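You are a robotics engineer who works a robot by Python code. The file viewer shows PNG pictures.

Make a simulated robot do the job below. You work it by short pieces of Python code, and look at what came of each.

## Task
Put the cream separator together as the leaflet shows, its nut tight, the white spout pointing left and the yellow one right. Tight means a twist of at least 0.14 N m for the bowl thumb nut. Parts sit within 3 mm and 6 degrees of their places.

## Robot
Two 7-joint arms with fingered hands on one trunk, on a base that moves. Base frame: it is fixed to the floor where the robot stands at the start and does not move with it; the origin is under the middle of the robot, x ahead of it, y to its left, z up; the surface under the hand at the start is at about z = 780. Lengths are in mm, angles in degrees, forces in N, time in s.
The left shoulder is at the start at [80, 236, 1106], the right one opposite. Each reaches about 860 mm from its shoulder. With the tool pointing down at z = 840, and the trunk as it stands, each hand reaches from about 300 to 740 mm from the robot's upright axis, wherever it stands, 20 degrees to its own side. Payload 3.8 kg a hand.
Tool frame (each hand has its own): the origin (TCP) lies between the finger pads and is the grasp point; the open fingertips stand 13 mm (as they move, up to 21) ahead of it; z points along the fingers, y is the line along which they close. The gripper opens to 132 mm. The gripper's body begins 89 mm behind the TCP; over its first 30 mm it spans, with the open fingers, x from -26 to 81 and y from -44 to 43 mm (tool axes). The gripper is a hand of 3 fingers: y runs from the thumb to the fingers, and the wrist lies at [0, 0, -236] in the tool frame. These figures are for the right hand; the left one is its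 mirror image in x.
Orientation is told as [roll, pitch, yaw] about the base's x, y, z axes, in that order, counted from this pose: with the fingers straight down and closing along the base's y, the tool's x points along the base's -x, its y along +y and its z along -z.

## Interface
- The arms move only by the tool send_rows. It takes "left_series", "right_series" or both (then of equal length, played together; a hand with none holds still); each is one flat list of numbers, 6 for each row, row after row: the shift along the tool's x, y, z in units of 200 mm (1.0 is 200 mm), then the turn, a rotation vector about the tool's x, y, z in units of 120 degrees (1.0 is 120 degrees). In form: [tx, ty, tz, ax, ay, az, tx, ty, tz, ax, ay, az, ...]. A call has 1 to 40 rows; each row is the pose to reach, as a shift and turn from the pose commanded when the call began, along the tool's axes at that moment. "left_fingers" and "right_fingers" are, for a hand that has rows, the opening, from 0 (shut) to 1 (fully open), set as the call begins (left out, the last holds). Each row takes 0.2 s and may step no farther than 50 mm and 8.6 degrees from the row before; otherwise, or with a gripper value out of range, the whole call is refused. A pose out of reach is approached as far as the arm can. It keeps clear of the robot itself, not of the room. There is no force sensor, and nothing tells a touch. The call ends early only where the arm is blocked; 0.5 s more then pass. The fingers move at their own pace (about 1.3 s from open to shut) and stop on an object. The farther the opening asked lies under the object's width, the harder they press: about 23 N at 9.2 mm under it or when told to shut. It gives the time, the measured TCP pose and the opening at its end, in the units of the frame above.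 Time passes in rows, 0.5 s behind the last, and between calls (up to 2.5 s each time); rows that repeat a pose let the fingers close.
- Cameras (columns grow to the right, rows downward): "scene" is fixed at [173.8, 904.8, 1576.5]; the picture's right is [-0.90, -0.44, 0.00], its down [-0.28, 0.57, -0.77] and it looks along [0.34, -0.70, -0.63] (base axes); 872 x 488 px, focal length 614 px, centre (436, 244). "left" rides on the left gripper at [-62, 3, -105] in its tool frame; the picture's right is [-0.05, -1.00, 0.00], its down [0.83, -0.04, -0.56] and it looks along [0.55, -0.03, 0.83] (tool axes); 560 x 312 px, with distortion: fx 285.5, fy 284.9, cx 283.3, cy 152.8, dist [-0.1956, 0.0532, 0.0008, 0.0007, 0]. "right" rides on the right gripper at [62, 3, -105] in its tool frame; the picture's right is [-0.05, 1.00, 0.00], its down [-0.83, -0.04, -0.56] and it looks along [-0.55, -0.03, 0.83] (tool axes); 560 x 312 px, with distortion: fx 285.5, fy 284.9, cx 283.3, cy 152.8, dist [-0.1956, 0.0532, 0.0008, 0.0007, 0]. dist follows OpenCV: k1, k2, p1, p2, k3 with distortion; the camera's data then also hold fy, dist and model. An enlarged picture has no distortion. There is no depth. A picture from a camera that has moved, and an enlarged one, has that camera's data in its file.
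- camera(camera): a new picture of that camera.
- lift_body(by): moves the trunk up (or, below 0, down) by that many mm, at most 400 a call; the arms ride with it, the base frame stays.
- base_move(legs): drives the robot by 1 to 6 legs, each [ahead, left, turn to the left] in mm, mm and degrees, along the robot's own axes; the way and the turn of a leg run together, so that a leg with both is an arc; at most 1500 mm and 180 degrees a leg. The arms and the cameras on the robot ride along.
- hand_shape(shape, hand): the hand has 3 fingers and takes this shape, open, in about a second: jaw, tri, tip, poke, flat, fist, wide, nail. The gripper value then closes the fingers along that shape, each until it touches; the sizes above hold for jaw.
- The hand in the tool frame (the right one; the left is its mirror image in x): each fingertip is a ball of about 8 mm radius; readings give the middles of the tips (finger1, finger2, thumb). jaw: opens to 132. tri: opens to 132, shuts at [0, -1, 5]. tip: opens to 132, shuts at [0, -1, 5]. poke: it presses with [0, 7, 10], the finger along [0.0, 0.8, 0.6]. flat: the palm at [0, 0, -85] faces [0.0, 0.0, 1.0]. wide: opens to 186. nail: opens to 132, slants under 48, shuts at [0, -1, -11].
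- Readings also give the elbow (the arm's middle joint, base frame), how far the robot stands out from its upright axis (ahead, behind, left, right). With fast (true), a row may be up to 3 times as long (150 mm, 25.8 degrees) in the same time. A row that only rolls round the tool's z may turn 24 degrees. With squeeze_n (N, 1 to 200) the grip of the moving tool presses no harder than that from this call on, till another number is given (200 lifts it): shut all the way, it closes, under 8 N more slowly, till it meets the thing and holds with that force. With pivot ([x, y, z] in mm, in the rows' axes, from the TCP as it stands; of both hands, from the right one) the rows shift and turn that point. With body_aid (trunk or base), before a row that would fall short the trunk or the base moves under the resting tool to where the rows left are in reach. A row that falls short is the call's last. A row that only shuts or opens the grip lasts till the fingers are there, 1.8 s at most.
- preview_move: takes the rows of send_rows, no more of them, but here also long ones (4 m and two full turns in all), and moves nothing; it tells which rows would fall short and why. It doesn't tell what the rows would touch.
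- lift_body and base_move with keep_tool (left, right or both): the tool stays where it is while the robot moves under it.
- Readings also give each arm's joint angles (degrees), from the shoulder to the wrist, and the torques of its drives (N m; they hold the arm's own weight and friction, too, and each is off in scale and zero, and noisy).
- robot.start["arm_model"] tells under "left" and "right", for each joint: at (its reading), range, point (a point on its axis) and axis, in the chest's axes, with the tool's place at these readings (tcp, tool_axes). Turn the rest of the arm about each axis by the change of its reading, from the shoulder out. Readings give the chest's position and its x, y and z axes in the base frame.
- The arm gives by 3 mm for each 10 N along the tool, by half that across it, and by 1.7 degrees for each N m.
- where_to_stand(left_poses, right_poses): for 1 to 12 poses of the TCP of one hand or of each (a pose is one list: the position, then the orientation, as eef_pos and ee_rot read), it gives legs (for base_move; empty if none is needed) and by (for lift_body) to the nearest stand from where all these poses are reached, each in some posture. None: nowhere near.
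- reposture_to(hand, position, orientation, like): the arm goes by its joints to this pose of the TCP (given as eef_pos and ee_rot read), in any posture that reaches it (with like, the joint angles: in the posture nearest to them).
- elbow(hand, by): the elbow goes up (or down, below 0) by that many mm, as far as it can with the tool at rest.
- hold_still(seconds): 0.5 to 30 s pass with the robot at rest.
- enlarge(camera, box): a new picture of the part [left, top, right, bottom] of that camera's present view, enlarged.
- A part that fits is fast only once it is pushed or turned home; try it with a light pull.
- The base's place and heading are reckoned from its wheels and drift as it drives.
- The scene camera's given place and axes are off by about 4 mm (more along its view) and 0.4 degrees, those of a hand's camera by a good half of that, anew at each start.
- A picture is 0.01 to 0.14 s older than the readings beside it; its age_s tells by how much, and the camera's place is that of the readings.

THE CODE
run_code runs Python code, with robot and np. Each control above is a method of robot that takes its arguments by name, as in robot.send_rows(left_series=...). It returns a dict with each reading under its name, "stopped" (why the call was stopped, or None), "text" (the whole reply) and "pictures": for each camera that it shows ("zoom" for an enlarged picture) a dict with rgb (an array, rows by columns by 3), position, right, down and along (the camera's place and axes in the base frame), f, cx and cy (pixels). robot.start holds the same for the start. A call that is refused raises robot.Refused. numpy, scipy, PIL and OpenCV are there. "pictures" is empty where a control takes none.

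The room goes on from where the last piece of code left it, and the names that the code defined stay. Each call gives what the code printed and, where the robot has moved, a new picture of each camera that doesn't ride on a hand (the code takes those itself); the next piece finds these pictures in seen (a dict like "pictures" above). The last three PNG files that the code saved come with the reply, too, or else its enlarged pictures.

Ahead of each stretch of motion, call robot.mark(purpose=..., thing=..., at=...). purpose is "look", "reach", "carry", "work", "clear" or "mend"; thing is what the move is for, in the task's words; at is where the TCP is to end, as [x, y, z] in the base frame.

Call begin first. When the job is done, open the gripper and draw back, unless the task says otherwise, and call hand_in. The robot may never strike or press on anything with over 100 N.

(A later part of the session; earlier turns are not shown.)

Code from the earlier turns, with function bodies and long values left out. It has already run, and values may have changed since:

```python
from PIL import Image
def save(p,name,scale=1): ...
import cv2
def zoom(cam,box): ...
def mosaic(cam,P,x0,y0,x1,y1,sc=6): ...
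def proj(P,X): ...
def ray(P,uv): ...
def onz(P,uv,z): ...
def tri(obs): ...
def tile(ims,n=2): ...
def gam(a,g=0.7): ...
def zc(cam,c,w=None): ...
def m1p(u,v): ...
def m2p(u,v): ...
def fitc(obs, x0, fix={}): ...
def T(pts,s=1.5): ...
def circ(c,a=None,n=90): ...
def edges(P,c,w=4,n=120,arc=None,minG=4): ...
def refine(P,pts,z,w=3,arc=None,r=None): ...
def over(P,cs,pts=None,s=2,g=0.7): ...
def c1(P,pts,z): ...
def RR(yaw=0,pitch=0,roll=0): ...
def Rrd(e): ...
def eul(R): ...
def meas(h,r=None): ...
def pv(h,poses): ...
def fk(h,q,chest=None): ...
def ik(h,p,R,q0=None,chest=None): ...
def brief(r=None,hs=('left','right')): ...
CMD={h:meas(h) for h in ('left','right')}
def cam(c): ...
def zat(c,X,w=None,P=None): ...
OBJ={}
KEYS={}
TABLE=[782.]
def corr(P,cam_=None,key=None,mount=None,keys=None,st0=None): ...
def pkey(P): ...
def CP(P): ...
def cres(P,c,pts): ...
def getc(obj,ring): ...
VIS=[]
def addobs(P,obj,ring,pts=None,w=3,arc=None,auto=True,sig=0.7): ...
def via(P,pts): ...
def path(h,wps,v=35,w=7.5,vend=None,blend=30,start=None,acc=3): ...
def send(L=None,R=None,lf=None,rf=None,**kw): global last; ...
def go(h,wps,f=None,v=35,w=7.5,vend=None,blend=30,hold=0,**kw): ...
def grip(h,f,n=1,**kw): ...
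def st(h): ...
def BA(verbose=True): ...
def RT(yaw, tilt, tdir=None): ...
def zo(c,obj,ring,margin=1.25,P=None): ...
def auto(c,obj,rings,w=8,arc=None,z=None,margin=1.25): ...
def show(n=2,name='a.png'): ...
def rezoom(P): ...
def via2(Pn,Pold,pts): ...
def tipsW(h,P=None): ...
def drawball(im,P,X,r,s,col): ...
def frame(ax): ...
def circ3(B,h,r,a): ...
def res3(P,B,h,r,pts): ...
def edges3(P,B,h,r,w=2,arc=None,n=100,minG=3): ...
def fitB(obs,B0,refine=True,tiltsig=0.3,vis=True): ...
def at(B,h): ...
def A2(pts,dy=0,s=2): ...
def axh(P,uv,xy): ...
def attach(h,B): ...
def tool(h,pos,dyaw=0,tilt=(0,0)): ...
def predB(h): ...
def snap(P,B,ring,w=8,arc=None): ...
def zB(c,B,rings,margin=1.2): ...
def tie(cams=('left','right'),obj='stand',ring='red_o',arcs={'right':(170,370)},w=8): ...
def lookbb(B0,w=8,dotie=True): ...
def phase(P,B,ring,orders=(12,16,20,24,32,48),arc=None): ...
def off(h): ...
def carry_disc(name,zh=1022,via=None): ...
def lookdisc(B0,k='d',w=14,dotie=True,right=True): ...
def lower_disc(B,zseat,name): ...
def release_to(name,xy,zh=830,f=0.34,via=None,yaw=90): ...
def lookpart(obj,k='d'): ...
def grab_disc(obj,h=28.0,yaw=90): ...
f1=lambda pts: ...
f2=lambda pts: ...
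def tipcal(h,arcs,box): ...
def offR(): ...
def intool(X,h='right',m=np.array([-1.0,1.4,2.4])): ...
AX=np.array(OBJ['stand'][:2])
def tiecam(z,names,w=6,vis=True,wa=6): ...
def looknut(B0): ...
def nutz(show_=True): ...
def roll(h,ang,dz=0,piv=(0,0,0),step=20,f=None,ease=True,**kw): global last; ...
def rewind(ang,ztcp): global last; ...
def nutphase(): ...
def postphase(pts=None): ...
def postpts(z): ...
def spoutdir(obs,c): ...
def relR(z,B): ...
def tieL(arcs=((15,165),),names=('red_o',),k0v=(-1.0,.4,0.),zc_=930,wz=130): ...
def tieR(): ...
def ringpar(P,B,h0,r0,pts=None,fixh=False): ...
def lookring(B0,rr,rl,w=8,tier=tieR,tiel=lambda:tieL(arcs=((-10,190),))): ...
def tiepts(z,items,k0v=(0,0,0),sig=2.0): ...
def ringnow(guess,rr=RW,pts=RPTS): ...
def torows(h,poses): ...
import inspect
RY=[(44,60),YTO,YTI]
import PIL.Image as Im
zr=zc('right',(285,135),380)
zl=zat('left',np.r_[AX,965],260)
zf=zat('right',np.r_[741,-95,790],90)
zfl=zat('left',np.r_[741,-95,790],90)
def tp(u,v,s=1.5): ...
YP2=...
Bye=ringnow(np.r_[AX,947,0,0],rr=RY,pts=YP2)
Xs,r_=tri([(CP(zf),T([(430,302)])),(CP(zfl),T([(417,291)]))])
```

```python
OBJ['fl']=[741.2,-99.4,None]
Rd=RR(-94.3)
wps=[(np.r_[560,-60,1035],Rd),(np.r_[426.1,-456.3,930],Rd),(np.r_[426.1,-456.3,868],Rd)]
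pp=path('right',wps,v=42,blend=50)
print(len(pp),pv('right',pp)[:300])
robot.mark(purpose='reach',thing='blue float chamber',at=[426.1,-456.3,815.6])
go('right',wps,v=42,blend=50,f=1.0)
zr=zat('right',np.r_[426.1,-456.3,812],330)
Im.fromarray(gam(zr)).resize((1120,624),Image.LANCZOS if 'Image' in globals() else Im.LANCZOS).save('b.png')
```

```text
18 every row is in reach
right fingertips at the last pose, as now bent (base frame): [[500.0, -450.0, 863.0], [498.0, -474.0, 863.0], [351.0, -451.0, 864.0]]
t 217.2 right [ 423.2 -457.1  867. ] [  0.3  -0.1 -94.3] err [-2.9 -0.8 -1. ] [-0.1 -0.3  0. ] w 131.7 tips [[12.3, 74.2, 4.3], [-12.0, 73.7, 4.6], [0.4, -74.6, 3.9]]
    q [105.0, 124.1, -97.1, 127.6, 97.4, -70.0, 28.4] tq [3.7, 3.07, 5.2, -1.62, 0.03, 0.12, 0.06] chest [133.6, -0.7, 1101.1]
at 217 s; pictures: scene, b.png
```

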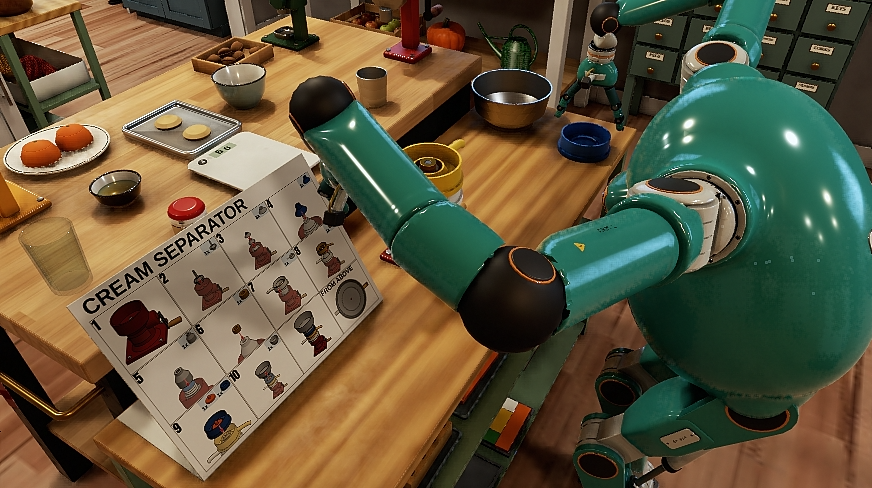

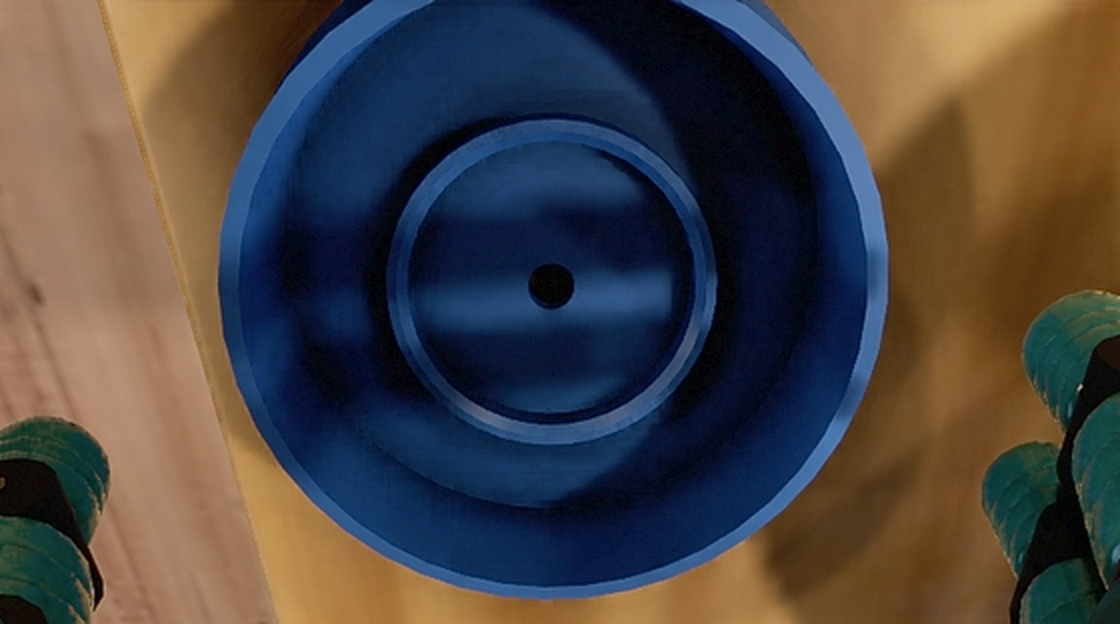

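```python
VIS.clear()
Bc=fitB([(zr,(44,60),A2([(219,280),(275,95),(300,505),(550,599),(800,505),(888,270),(820,80)]))],np.r_[426.1,-456.3,TABLE if np.isscalar(TABLE) else 778.6,0,0],tiltsig=0.002)
print('rel',relR(zr,Bc))
CIO=ringpar(zr,Bc,22,33,A2([(388,285),(552,118),(716,285),(552,444)]))
CII=ringpar(zr,Bc,22,30,A2([(410,285),(552,141),(694,285),(552,424)]))
CH=ringpar(zr,Bc,16,5,A2([(528,286),(551,264),(574,286),(551,309)]))
CRI=ringpar(zr,Bc,44,56.5,A2([(240,280),(315,495),(550,586),(785,495),(867,270)]))
CFL=ringpar(zr,Bc,16,56.5,A2([(285,280),(345,415),(550,508),(760,410),(818,250)]))
print(CIO,CII,CH,CRI,CFL)
show(2)
```

```text
B [ 424.1 -456.3  778.8] tilt deg [-0.  0.] res [(85, 0.2)]
rel [  1.    1.  -87.3]
(19.924388838555345, 34.021508350093825) (17.985359129981187, 29.9472317314298) (11.867518764423309, 4.94708387862556) (44.88733808761634, 56.099444660044234) (11.412627989462328, 56.79370018429115)
at 217 s; pictures: a.png
```

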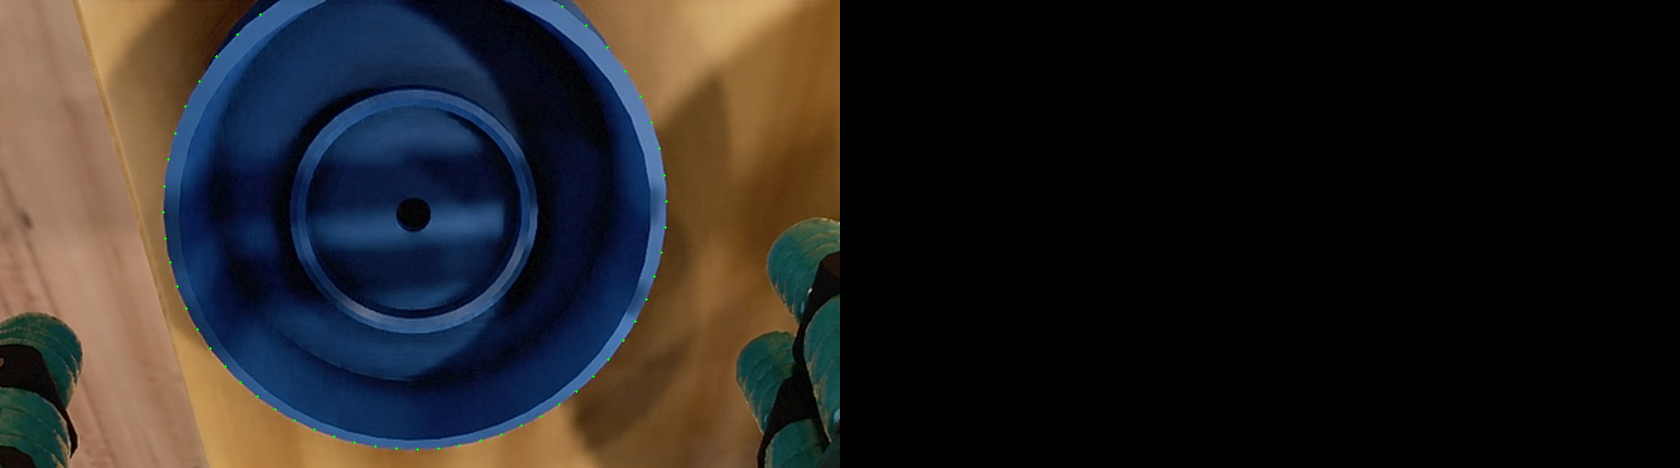

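```python
go('right',[(np.r_[426.6,-455.6,816.5],Rd)],v=22,vend=3)
grip('right',0.0,squeeze_n=12)
zr=zc('right',(285,135),380);zr['cam']='right'
Im.fromarray(gam(zr)).resize((1120,624),Im.LANCZOS).save('b.png')
```

```text
t 218.8 right [ 424.9 -455.7  815.9] [  0.3  -0.1 -94.4] err [-1.7 -0.1 -0.6] [-0.1 -0.3 -0.1] w 131.7 tips [[12.3, 74.2, 4.3], [-12.0, 73.7, 4.6], [0.4, -74.6, 3.9]]
    q [99.7, 119.3, -101.8, 126.5, 92.0, -60.7, 31.3] tq [4.47, 5.04, 4.86, -0.95, 0.07, 0.09, -0.07] chest [133.5, -0.6, 1101.1]
t 220.1 right [ 424.7 -455.6  816. ] [  0.3  -0.1 -94.4] err [-1.9  0.  -0.5] [-0.1 -0.3 -0.1] w 114.9 tips [[11.8, 63.9, 5.1], [-11.9, 64.0, 5.3], [0.1, -66.3, 5.4]]
    q [99.7, 119.3, -101.7, 126.5, 92.0, -60.7, 31.3] tq [4.7, 4.87, 5.17, -0.87, -0.03, 0.26, -0.05] chest [133.4, -0.6, 1101.1]
at 220 s; pictures: scene, b.png
```

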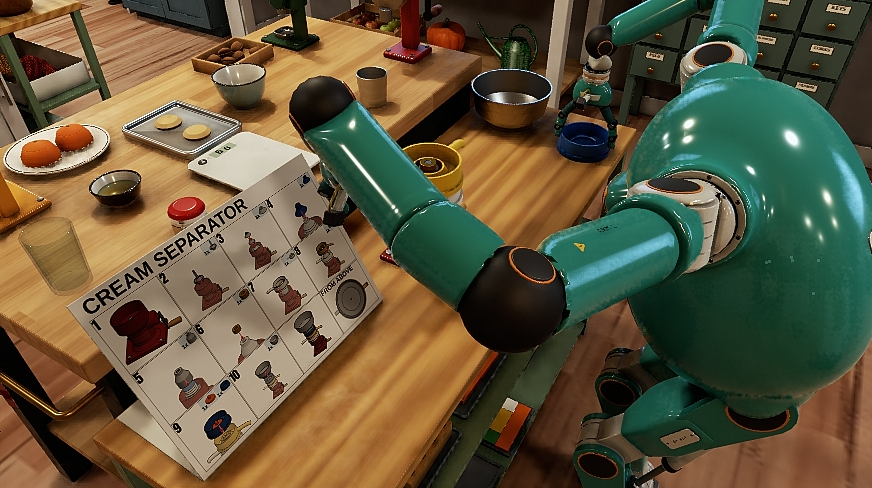

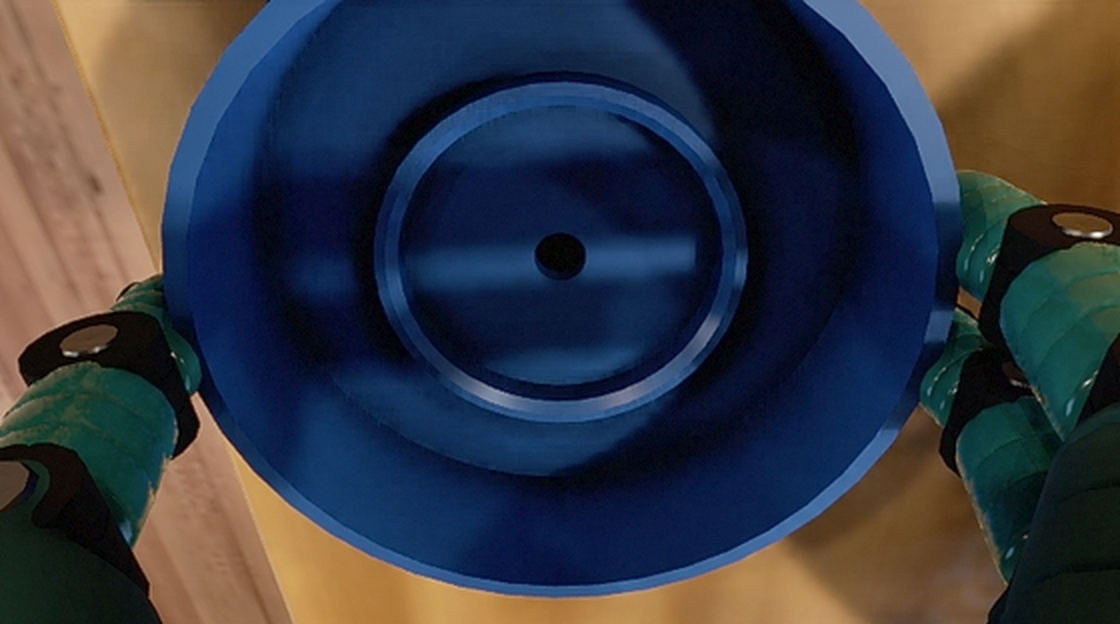

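```python
CHP=[A2([(162,245),(200,95),(250,460),(560,597),(870,465),(960,230),(915,70)]),A2([(375,250),(560,82),(746,250),(560,421)]),A2([(535,256),(560,233),(586,256),(560,280)])]
RC=[(44,60),CIO,CH]
VIS.clear()
Bc=fitB([(zr,r,p) for r,p in zip(RC,CHP)],np.r_[424.1,-456.3,778.8,0,0]);print(relR(zr,Bc))
wps=[(np.r_[426.6,-455.6,900],Rd),(np.r_[520,-190,1055],Rd),(np.r_[601,61.3,1055],Rd),(np.r_[601,61.3,1036],Rd)]
pp=path('right',wps,v=36,blend=40,vend=3)
print(len(pp),pv('right',pp)[:100])
print(np.round([p for p,_ in pp]))
```

```text
B [ 425.4 -456.5  778.6] tilt deg [-0.   0.1] res [(76, 0.17), (98, 0.06), (100, 0.01)]
[ -0.1  -1.  -37.3]
26 every row is in reach
right fingertips at the last pose, as now bent (base frame): [[665.0, 68.0, 10
[[ 427. -456.  824.]
 [ 427. -456.  843.]
 [ 427. -454.  874.]
 [ 432. -440.  906.]
 [ 442. -412.  926.]
 [ 452. -382.  943.]
 [ 463. -353.  960.]
 [ 473. -323.  977.]
 [ 484. -294.  994.]
 [ 494. -264. 1012.]
 [ 504. -235. 1029.]
 [ 515. -205. 1045.]
 [ 526. -172. 1054.]
 [ 537. -138. 1055.]
 [ 547. -105. 1055.]
 [ 557.  -75. 1055.]
 [ 566.  -47. 1055.]
 [ 574.  -23. 1055.]
 [ 581.   -1. 1055.]
 [ 587.   18. 1055.]
 [ 592.   34. 1054.]
 [ 596.   47. 1052.]
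 [ 600.   58. 1050.]
 [ 601.   61. 1043.]
 [ 601.   61. 1038.]
 [ 601.   61. 1036.]]
at 220 s; pictures: scene
```

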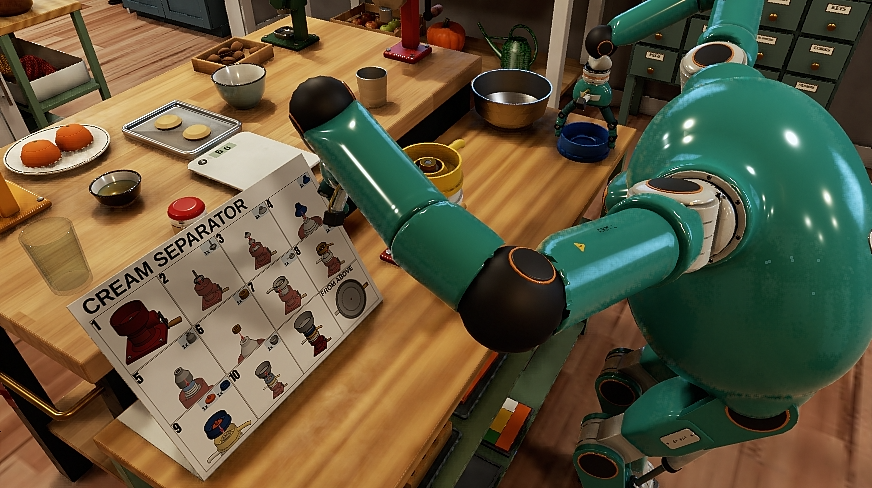

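```python
robot.mark(purpose='carry',thing='blue float chamber',at=[600.5,62.3,1020])
go('right',wps,v=36,blend=40,vend=3)
zr=zc('right',(285,135),380);zr['cam']='right'
zl=zat('left',np.r_[AX,1000],260)
KEYS[pkey(zr)]=np.r_[0.8,1.7,0.5,0,0,0]
VIS.clear()
Bc=fitB([(zr,r,p) for r,p in zip(RC,CHP)],np.r_[601,61,999,0,0]);print(relR(zr,Bc))
Im.fromarray(gam(zl)).resize((1120,624),Im.LANCZOS).save('b.png')
show(2)
```

```text
t 225.8 right [ 600.9   61.3 1035.8] [  0.3  -0.1 -94.4] err [-0.1  0.  -0.2] [-0.1 -0.3 -0.1] w 112.7 tips [[12.4, 63.7, 5.9], [-11.9, 64.0, 5.3], [0.1, -66.3, 5.4]]
    q [134.3, 30.7, -80.4, 72.4, 111.4, -94.8, 75.8] tq [17.75, 6.85, 5.76, -2.23, 0.09, 0.09, 0.02] chest [133.1, -0.9, 1100.8]
B [600.9  60.6 998.9] tilt deg [0.4 0.2] res [(77, 0.21), (100, 0.06), (100, 0.03)]
[ -0.2  -1.1 -37.3]
at 226 s; pictures: scene, b.png, a.png
```

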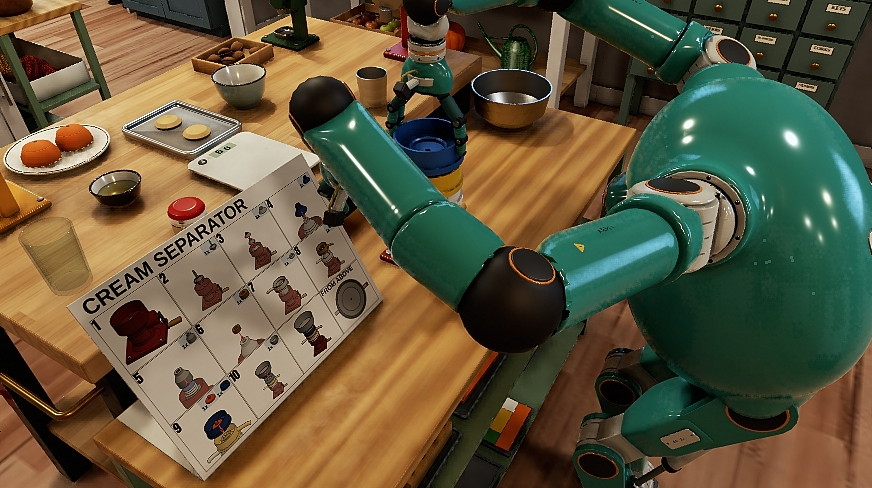

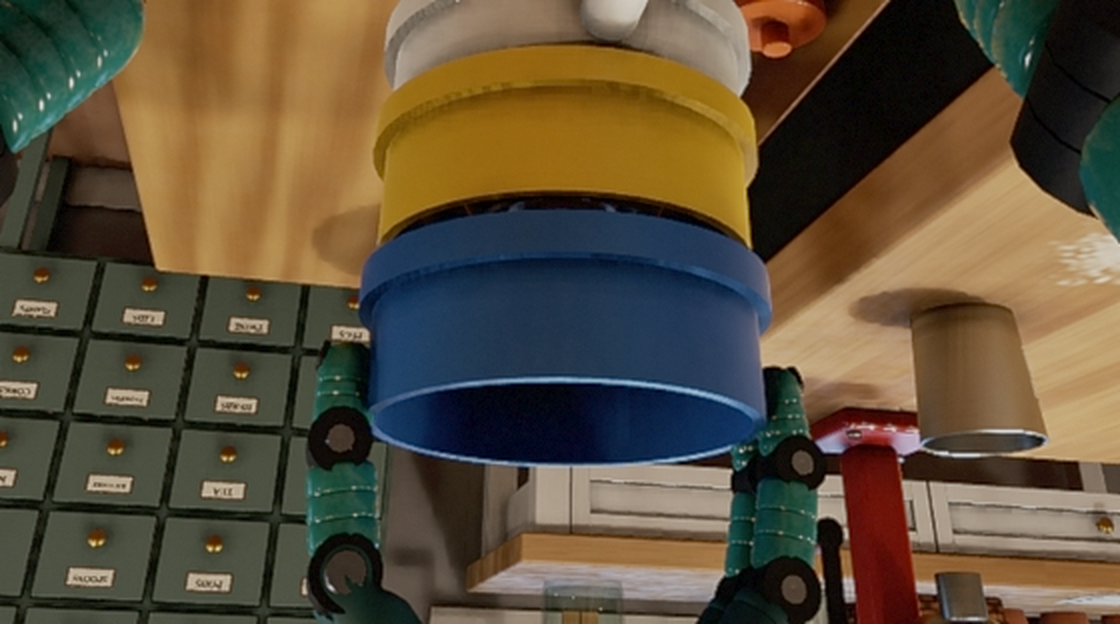

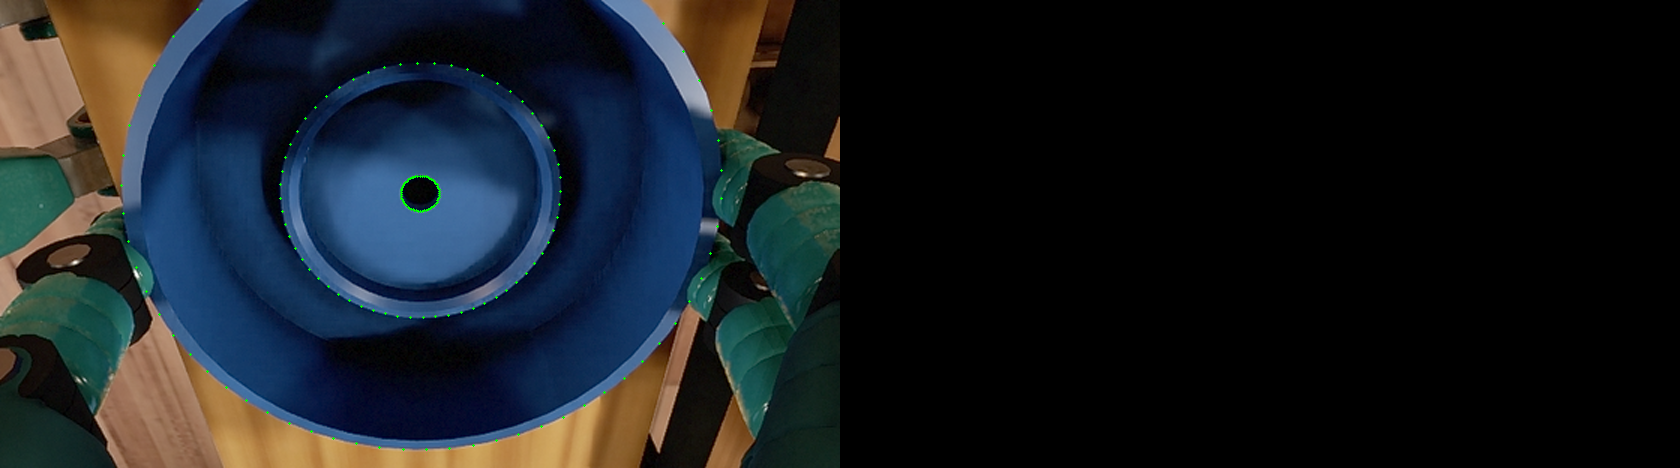

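```python
VIS.clear()
Bcl=fitB([(zl,(44,60),A2([(369,422),(450,385),(565,376),(690,388),(767,422),(680,456),(565,466),(450,457)])),(zl,(0,64.5),A2([(400,235),(470,215),(565,208),(660,216),(735,240)]),(50,140))],np.r_[601,60,999,0,0],tiltsig=0.005)
Byl=fitB([(zl,(0,64.5),A2([(410,82),(480,53),(565,44),(660,56),(725,87)]),(50,140)),(zl,(44,60),A2([(420,214),(480,197),(565,191),(660,199),(715,219)]),(55,135))],np.r_[601.4,60,946.8,0,0],tiltsig=0.001)
show(2)
```

```text
B [602.1  60.  997.7] tilt deg [-0.1 -0.2] res [(75, 0.31), (95, 0.21)]
B [600.2  62.1 947.5] tilt deg [0. 0.] res [(100, 0.03), (100, 0.01)]
at 226 s; pictures: a.png
```

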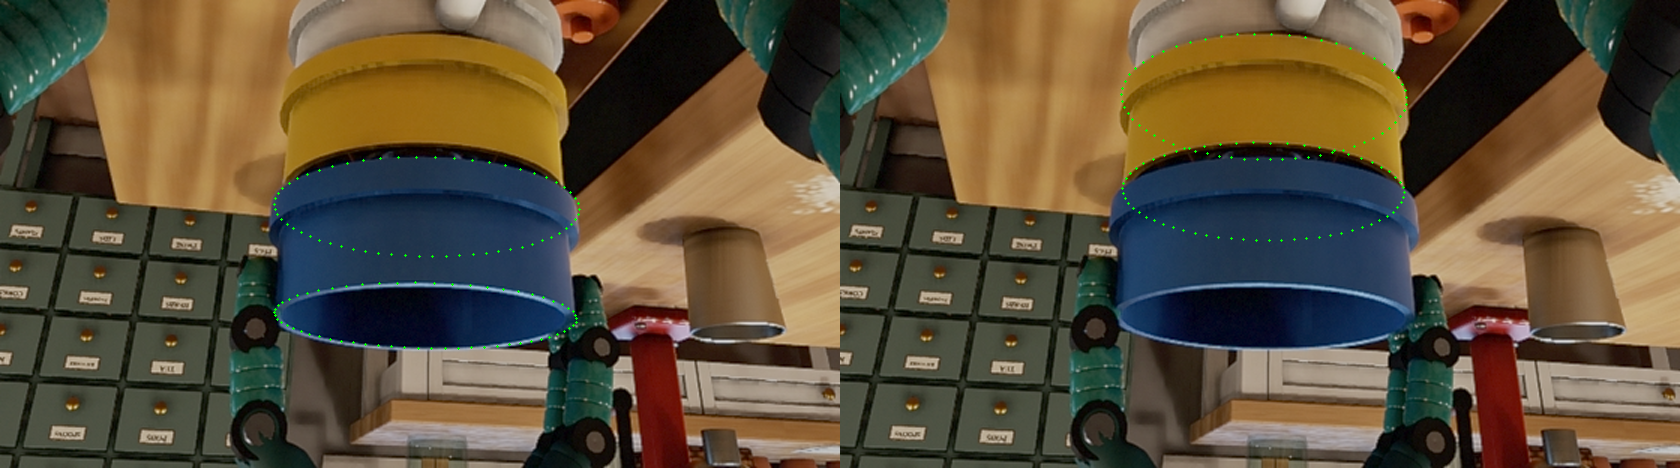

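```python
attach('right',Bc)
Cc=[600.1,61.4]
go('right',[tool('right',[*Cc,995.0]),tool('right',[*Cc,981.0])],v=2.6,w=1.0,blend=1)
zr=zc('right',(285,135),380);zr['cam']='right'
zl=zat('left',np.r_[AX,1000],260)
KEYS[pkey(zr)]=np.r_[0.8,1.7,0.5,0,0,0]
VIS.clear()
Bc=fitB([(zr,r,p) for r,p in zip(RC,CHP)],np.r_[601,61,983,0,0]);print(relR(zr,Bc))
Im.fromarray(gam(zl)).resize((1120,624),Im.LANCZOS).save('b.png')
```

```text
t 228.1 right [ 599.4   61.8 1020. ] [  0.6   0.2 -94.4] err [-0.5 -0.2  1.9] [-0.  -0.2 -0.1] w 112.7 tips [[12.4, 63.7, 5.9], [-11.9, 64.0, 5.3], [0.1, -66.3, 5.4]]
    q [132.8, 31.0, -80.6, 74.6, 110.2, -92.9, 77.0] tq [16.18, 6.17, 4.84, -2.29, -0.09, -0.11, -0.05] chest [132.9, -0.8, 1100.9]
B [599.5  62.8 982.4] tilt deg [ 0.  -0.1] res [(73, 0.19), (100, 0.04), (100, 0.01)]
[ -0.   -0.5 -37.1]
at 228 s; pictures: scene, b.png
```

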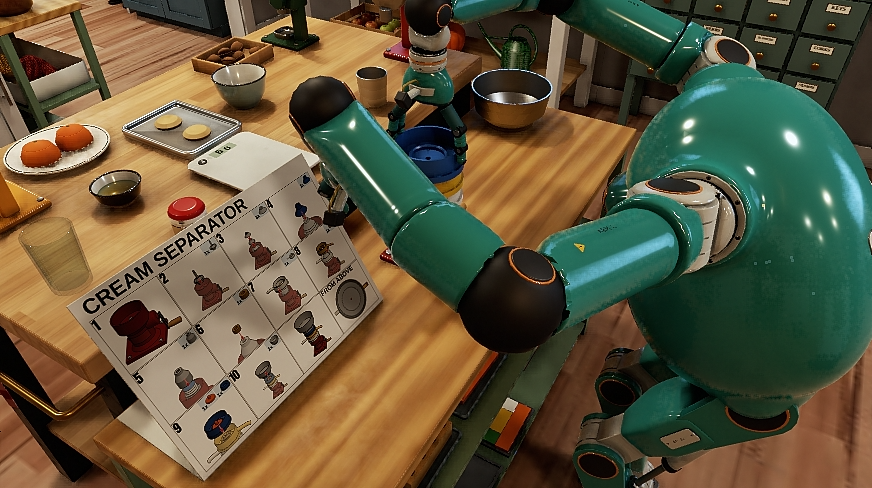

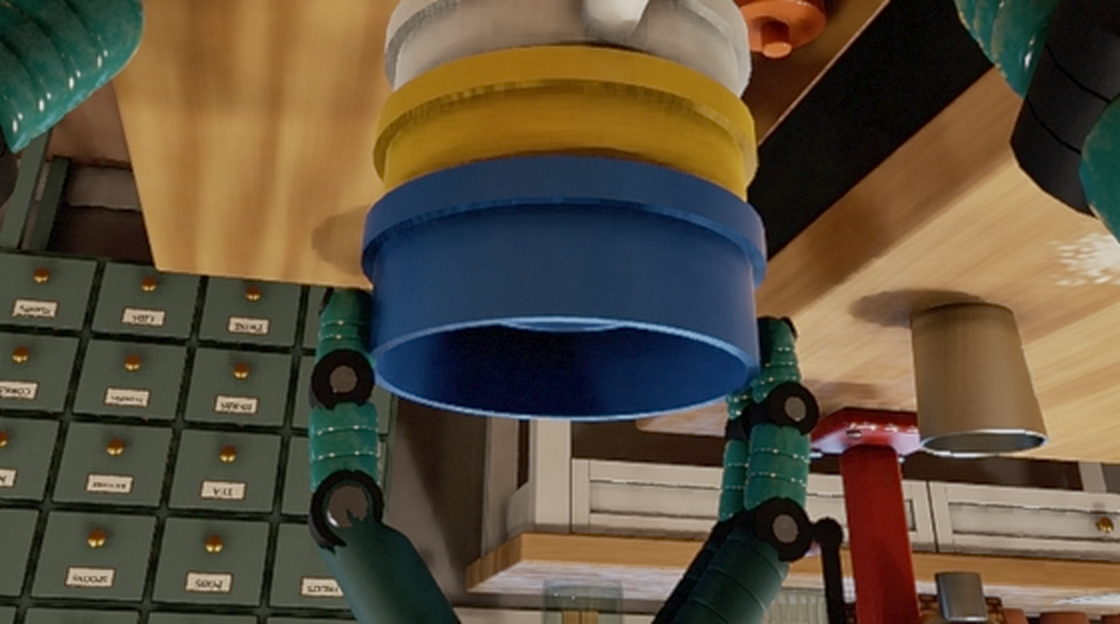

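```python
VIS.clear()
Bcl=fitB([(zl,(44,60),A2([(371,365),(450,326),(565,316),(690,328),(762,368),(680,408),(565,420),(450,408)])),(zl,(0,64.5),A2([(400,188),(470,164),(565,155),(660,165),(735,195)]),(50,140))],np.r_[601,60,983,0,0],tiltsig=0.005)
Byl=fitB([(zl,(0,64.5),A2([(410,82),(480,53),(565,44),(660,56),(725,87)]),(30,160))],np.r_[601.4,60,946.8,0,0],tiltsig=0.001)
# silhouettes of skirts
show(2)
```

```text
B [601.3  60.  981.4] tilt deg [ 0.  -0.5] res [(79, 0.28), (91, 0.2)]
B [601.4  60.2 946.4] tilt deg [-0.  0.] res [(100, 0.04)]
at 228 s; pictures: a.png
```

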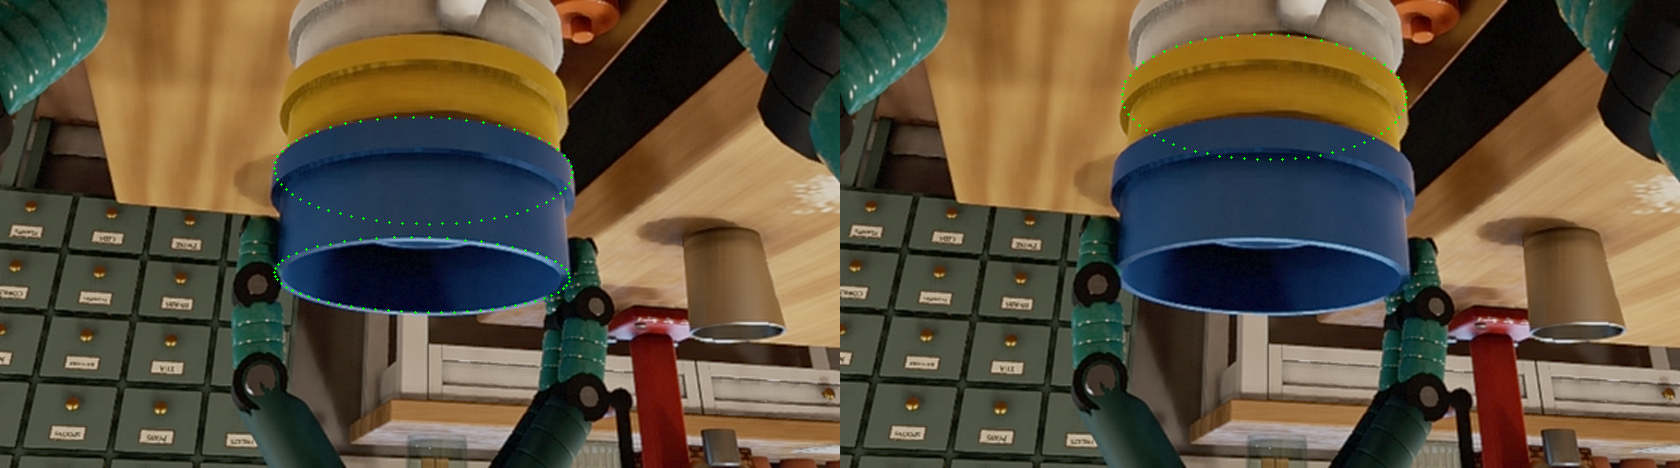

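```python
p0,R0=CMD['right']
robot.mark(purpose='clear',thing='blue float chamber',at=[600.5,62,1058])
gp=(p0+[0.4,-0.7,1.7],R0)
send(R=[gp,gp,gp],rf=1.0)
go('right',[(np.r_[600.5,61.5,1058],Rd)],v=22)
zr=zc('right',(285,135),380);zr['cam']='right';zch=zr
KEYS[pkey(zr)]=np.r_[0.8,1.7,0.5,0,0,0]
wps=[(np.r_[700,-55,1058],Rd),(np.r_[739,-99.2,930],Rd),(np.r_[739,-99.2,838],Rd)]
pp=path('right',wps,v=36,blend=40);t_=pv('right',pp);print(t_[:200])
if t_.startswith('every'):
    robot.mark(purpose='reach',thing='orange float',at=[739,-99.2,804])
    go('right',wps,v=36,blend=40,f=0.3)
zr=zat('right',np.r_[741.2,-99.4,795],220)
Im.fromarray(np.hstack([gam(zch),gam(zr)])).resize((1680,468),Im.LANCZOS).save('b.png')
```

```text
t 230.4 right [ 599.6   61.8 1057.4] [  0.2  -0.1 -94.4] err [-0.9  0.3 -0.6] [-0.1 -0.2 -0.1] w 132.0 tips [[12.0, 74.0, 5.2], [-12.1, 74.3, 4.1], [1.0, -74.9, 3.5]]
    q [136.6, 30.7, -80.1, 70.2, 113.0, -96.7, 74.7] tq [17.71, 6.89, 5.5, -2.9, 0.05, 0.0, -0.08] chest [134.7, -0.3, 1101.4]
every row is in reach
right fingertips at the last pose, as now bent (base frame): [[813.0, -93.0, 834.0], [811.0, -117.0, 834.0], [664.0, -94.0, 834.0]]
t 233.6 right [740.  -99.5 838.9] [  0.2  -0.1 -94.4] err [ 1.  -0.3  0.9] [-0.1 -0.2 -0.1] w 40.7 tips [[12.7, 26.9, 4.6], [-13.2, 28.2, 4.7], [-0.1, -29.0, 4.9]]
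    q [112.2, 37.0, -87.2, 56.0, 99.4, -80.9, 46.8] tq [19.84, 5.12, 5.05, -1.62, 0.12, 0.16, -0.04] chest [134.8, -0.5, 1101.3]
at 234 s; pictures: scene, b.png
```

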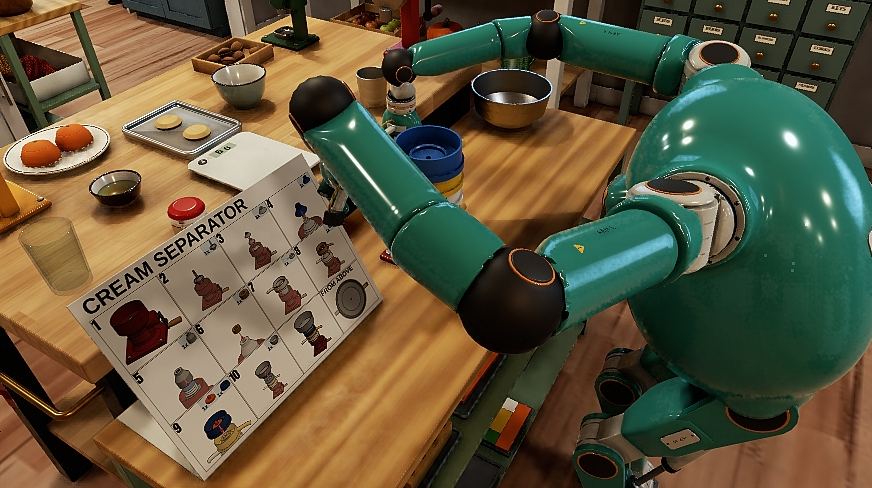

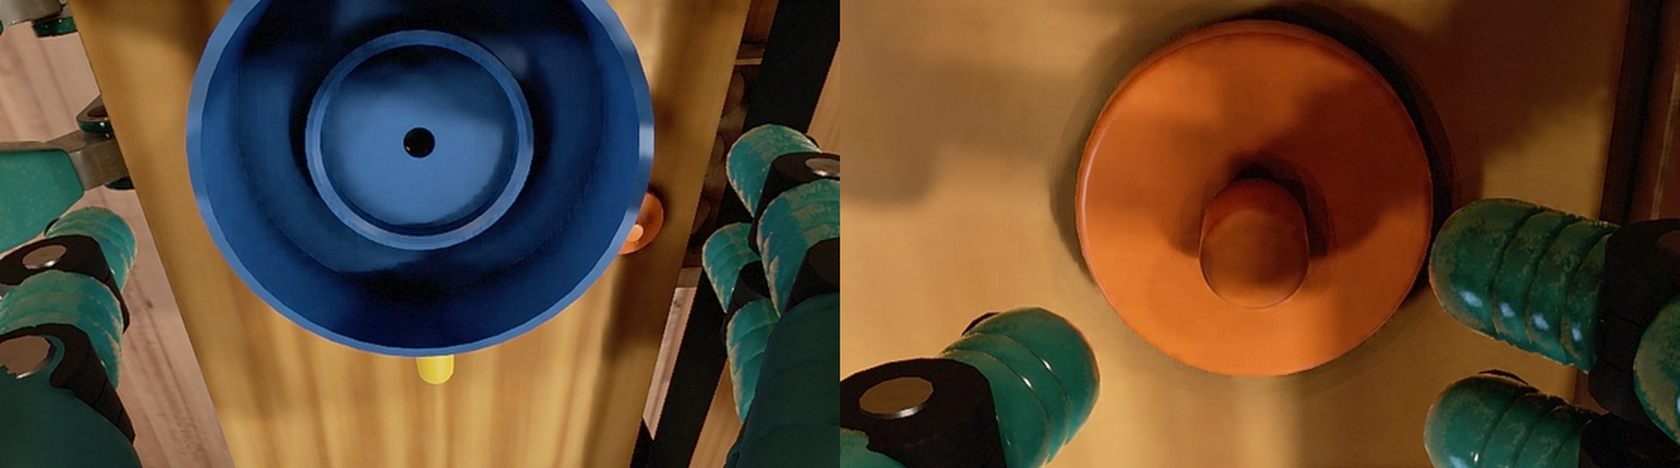

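```python
VIS.clear()
Bch=fitB([(zch,(44,60),T([(186,135),(215,30),(250,280),(420,357),(590,282),(654,130),(620,20)])),(zch,CIO,T([(305,140),(420,30),(534,140),(420,250)])),(zch,CH,T([(404,142),(419,127),(434,142),(419,157)]))],np.r_[600,61.5,983,0,0])
Bf=fitB([(zr,(9,28),T([(236,200),(290,75),(290,322),(412,376),(545,322),(593,200),(545,78)]),(150,390))],np.r_[741.2,-99.4,778.6,0,0],tiltsig=0.002)
FST=ringpar(zr,Bf,24,7.7,T([(360,255),(375,290),(415,308),(453,292),(469,255)]))
print(FST,relR(zr,Bf))
show(2)
```

```text
B [601.   61.3 983.7] tilt deg [-0.   0.1] res [(75, 0.05), (100, 0.02), (100, 0.02)]
B [739.  -98.8 780.1] tilt deg [-0.  0.] res [(100, 0.23)]
(23.919583993247187, 8.02802584519221) [ -1.    1.5 -58. ]
at 234 s; pictures: a.png
```

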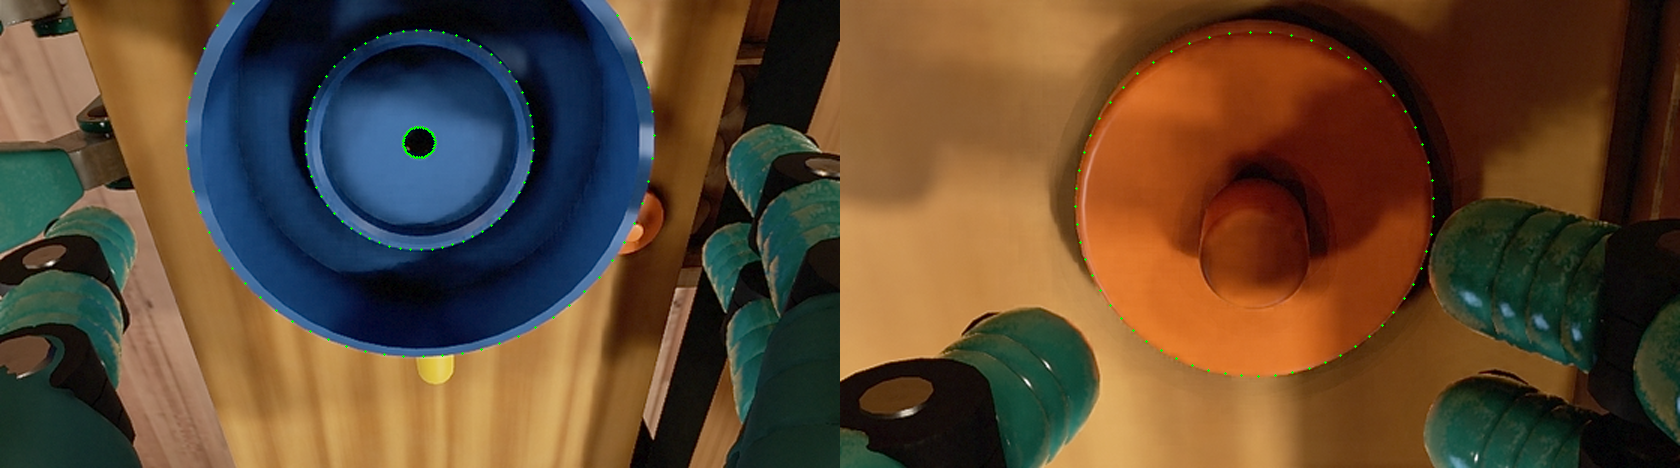

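```python
p0,R0=CMD['right']
go('right',[(p0+[-3.0,1.5,-33.8],Rd)],v=16,vend=3)
grip('right',0.0,squeeze_n=5)
zr=zc('right',(285,150),260);zr['cam']='right'
zl=zat('left',np.r_[741,-99,800],110)
Im.fromarray(np.hstack([gam(zr),gam(zl)])).resize((1680,468),Im.LANCZOS).save('b.png')
```

```text
t 235.1 right [736.8 -98.2 806.3] [  0.2  -0.1 -94.4] err [ 0.8 -0.5  2.1] [-0.1 -0.2 -0.1] w 40.7 tips [[12.7, 26.9, 4.6], [-13.2, 28.2, 4.7], [-0.1, -29.0, 4.9]]
    q [109.7, 35.8, -88.9, 55.9, 98.8, -77.4, 47.1] tq [18.3, 6.25, 4.63, -2.07, -0.06, 0.21, -0.09] chest [134.0, 0.6, 1100.4]
t 236.2 right [737.  -98.5 805.8] [  0.3  -0.1 -94.4] err [ 1.  -0.8  1.6] [-0.1 -0.3 -0.1] w 26.3 tips [[11.8, 17.7, 5.5], [-12.7, 18.0, 5.5], [0.1, -26.3, 3.8]]
    q [109.7, 35.9, -88.9, 56.0, 98.7, -77.3, 47.1] tq [17.87, 5.29, 4.46, -1.05, 0.26, -0.07, -0.04] chest [134.0, 0.6, 1100.3]
at 236 s; pictures: scene, b.png
```

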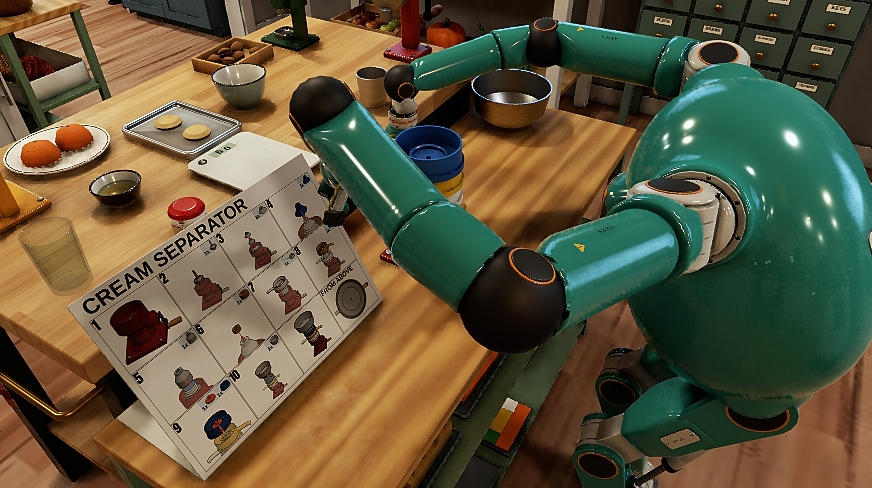

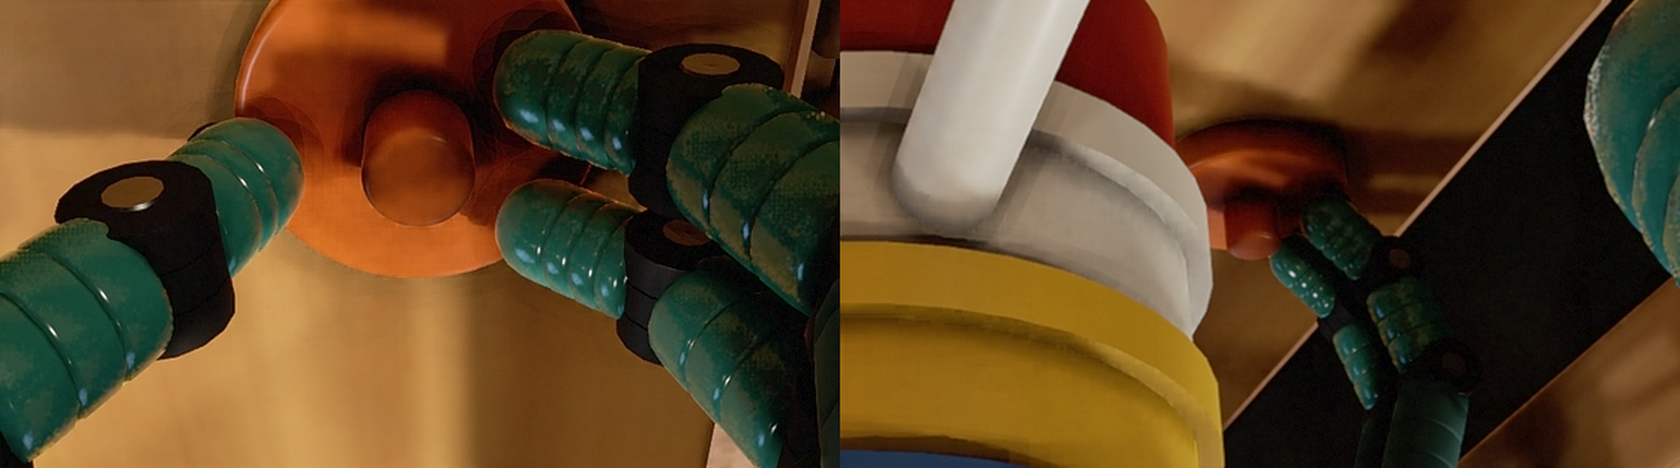

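```python
p0,R0=CMD['right']
gp=(p0+[0,0,2.8],R0)
send(R=[gp]*5,rf=0.0,squeeze_n=5);st('right')
zr=zc('right',(285,150),260);zr['cam']='right'
zl=zat('left',np.r_[741,-99,800],110)
Im.fromarray(np.hstack([gam(zr),gam(zl)])).resize((1680,468),Im.LANCZOS).save('b.png')
```

```text
t 237.7 right [735.8 -98.  808.5] [  0.2  -0.1 -94.4] err [-0.2 -0.3  1.5] [-0.1 -0.2 -0.1] w 11.9 tips [[12.5, 3.4, 4.4], [-11.4, 4.2, 3.8], [-0.2, -20.9, 3.4]]
    q [109.8, 36.1, -88.8, 56.4, 98.8, -77.6, 47.4] tq [19.83, 5.56, 5.25, -1.77, 0.07, 0.07, -0.02] chest [134.2, 0.6, 1100.3]
at 238 s; pictures: scene, b.png
```

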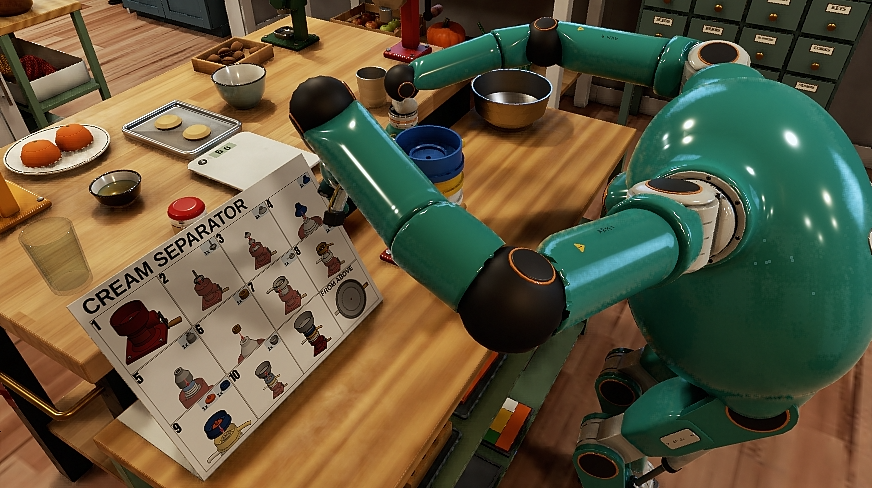

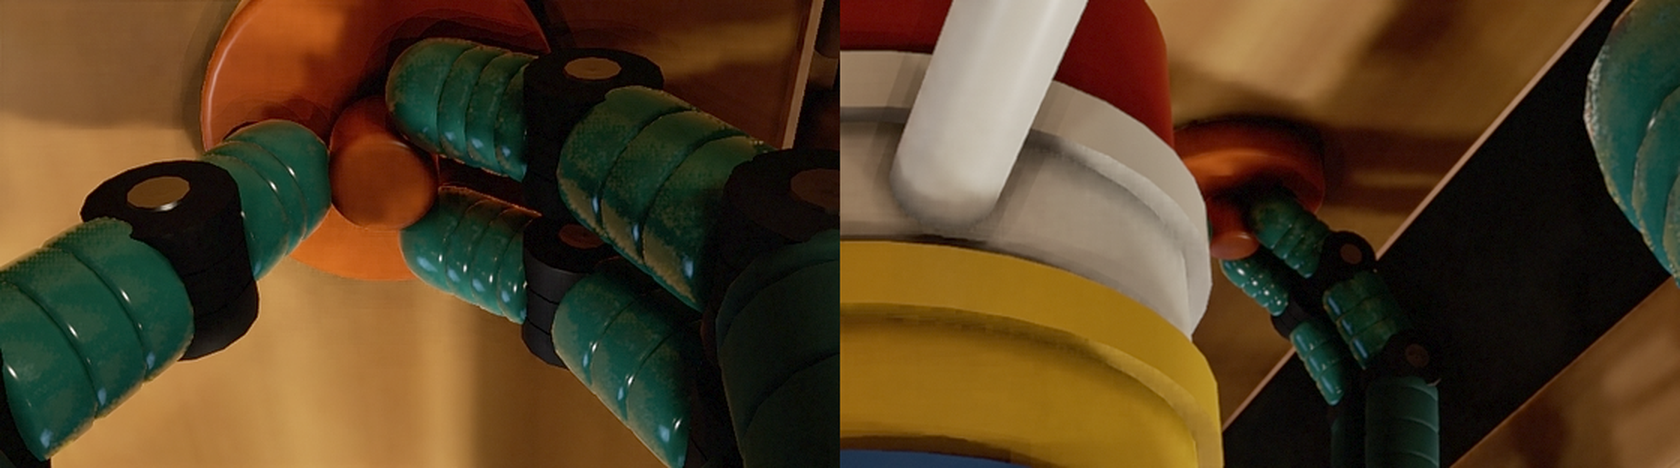

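```python
VIS.clear()
FP=[T([(201,110),(215,45),(245,3),(548,45),(525,10),(300,262),(350,278),(400,279)]),T([(330,180),(345,213),(385,230),(422,215),(438,183),(385,133)])]
Bf=fitB([(zr,(9,28),FP[0],'keep'),(zr,FST,FP[1],'keep')],np.r_[731,-98,780,0,0],tiltsig=0.05)
print(relR(zr,Bf))
z2=zc('right',(270,150),94);z2['cam']='right'
VIS.append(cv2.resize(gam(z2),None,fx=1.5,fy=1.5,interpolation=cv2.INTER_CUBIC))
show(2)
```

```text
B [729.1 -97.8 780.9] tilt deg [1.5 0.1] res [(8, 0.28), (6, 1.68)]
[ -6.    0.4 -25.8]
at 238 s; pictures: a.png
```

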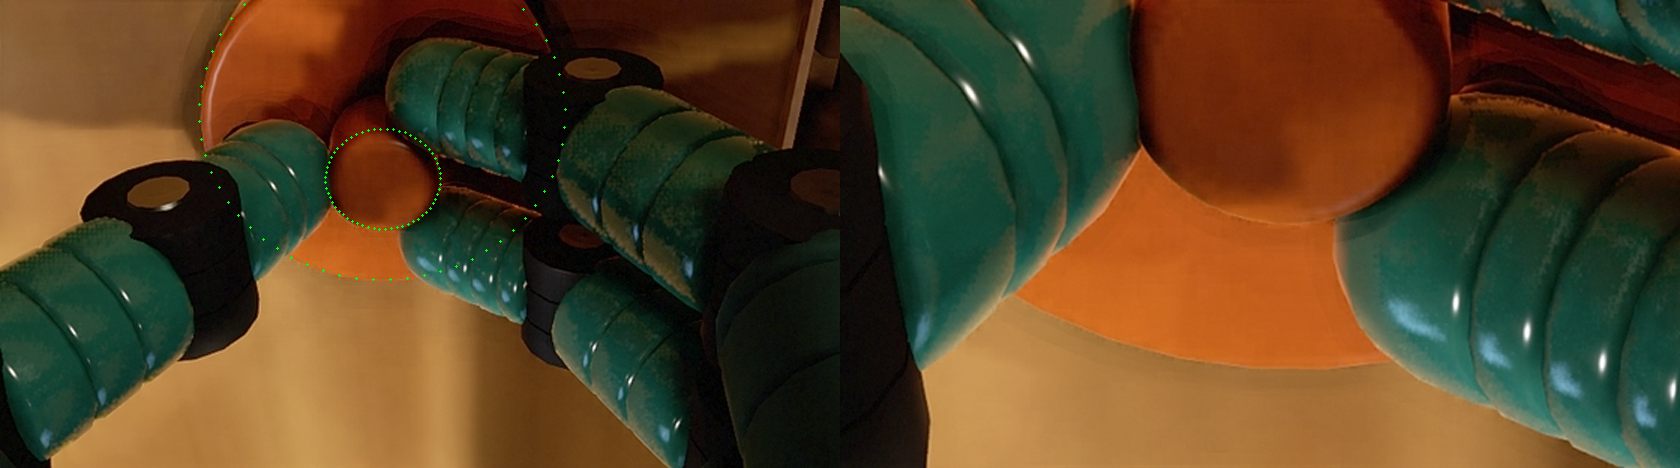

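```python
p0,R0=CMD['right']
robot.mark(purpose='carry',thing='orange float',at=[606.5,61,1021])
go('right',[(p0+[0,0,16],R0)],v=8)
zr=zc('right',(285,150),260);zr['cam']='right'
VIS.clear()
Bf=fitB([(zr,(9,28),FP[0],'keep'),(zr,FST,FP[1],'keep')],np.r_[731,-98,796,0,0],tiltsig=0.05)
print(relR(zr,Bf))
zl=zat('left',np.r_[735,-99,812],110)
VIS.append(cv2.resize(gam(zl),None,fx=1.5,fy=1.5,interpolation=cv2.INTER_CUBIC))
show(2)
```

```text
t 239.2 right [734.6 -98.2 823.7] [  0.2  -0.1 -94.4] err [-1.4 -0.5  0.7] [-0.1 -0.2 -0.1] w 8.0 tips [[12.2, 3.9, 5.2], [-11.5, 4.0, 4.7], [-0.5, -19.4, 4.1]]
    q [110.9, 37.1, -88.1, 57.7, 99.0, -79.0, 47.9] tq [20.44, 6.28, 5.15, -1.2, 0.05, 0.1, -0.02] chest [134.1, 0.6, 1100.3]
B [729.7 -99.9 796.8] tilt deg [1.5 0.1] res [(8, 0.28), (6, 1.68)]
[ -5.9   0.4 -25.8]
at 239 s; pictures: scene, a.png
```

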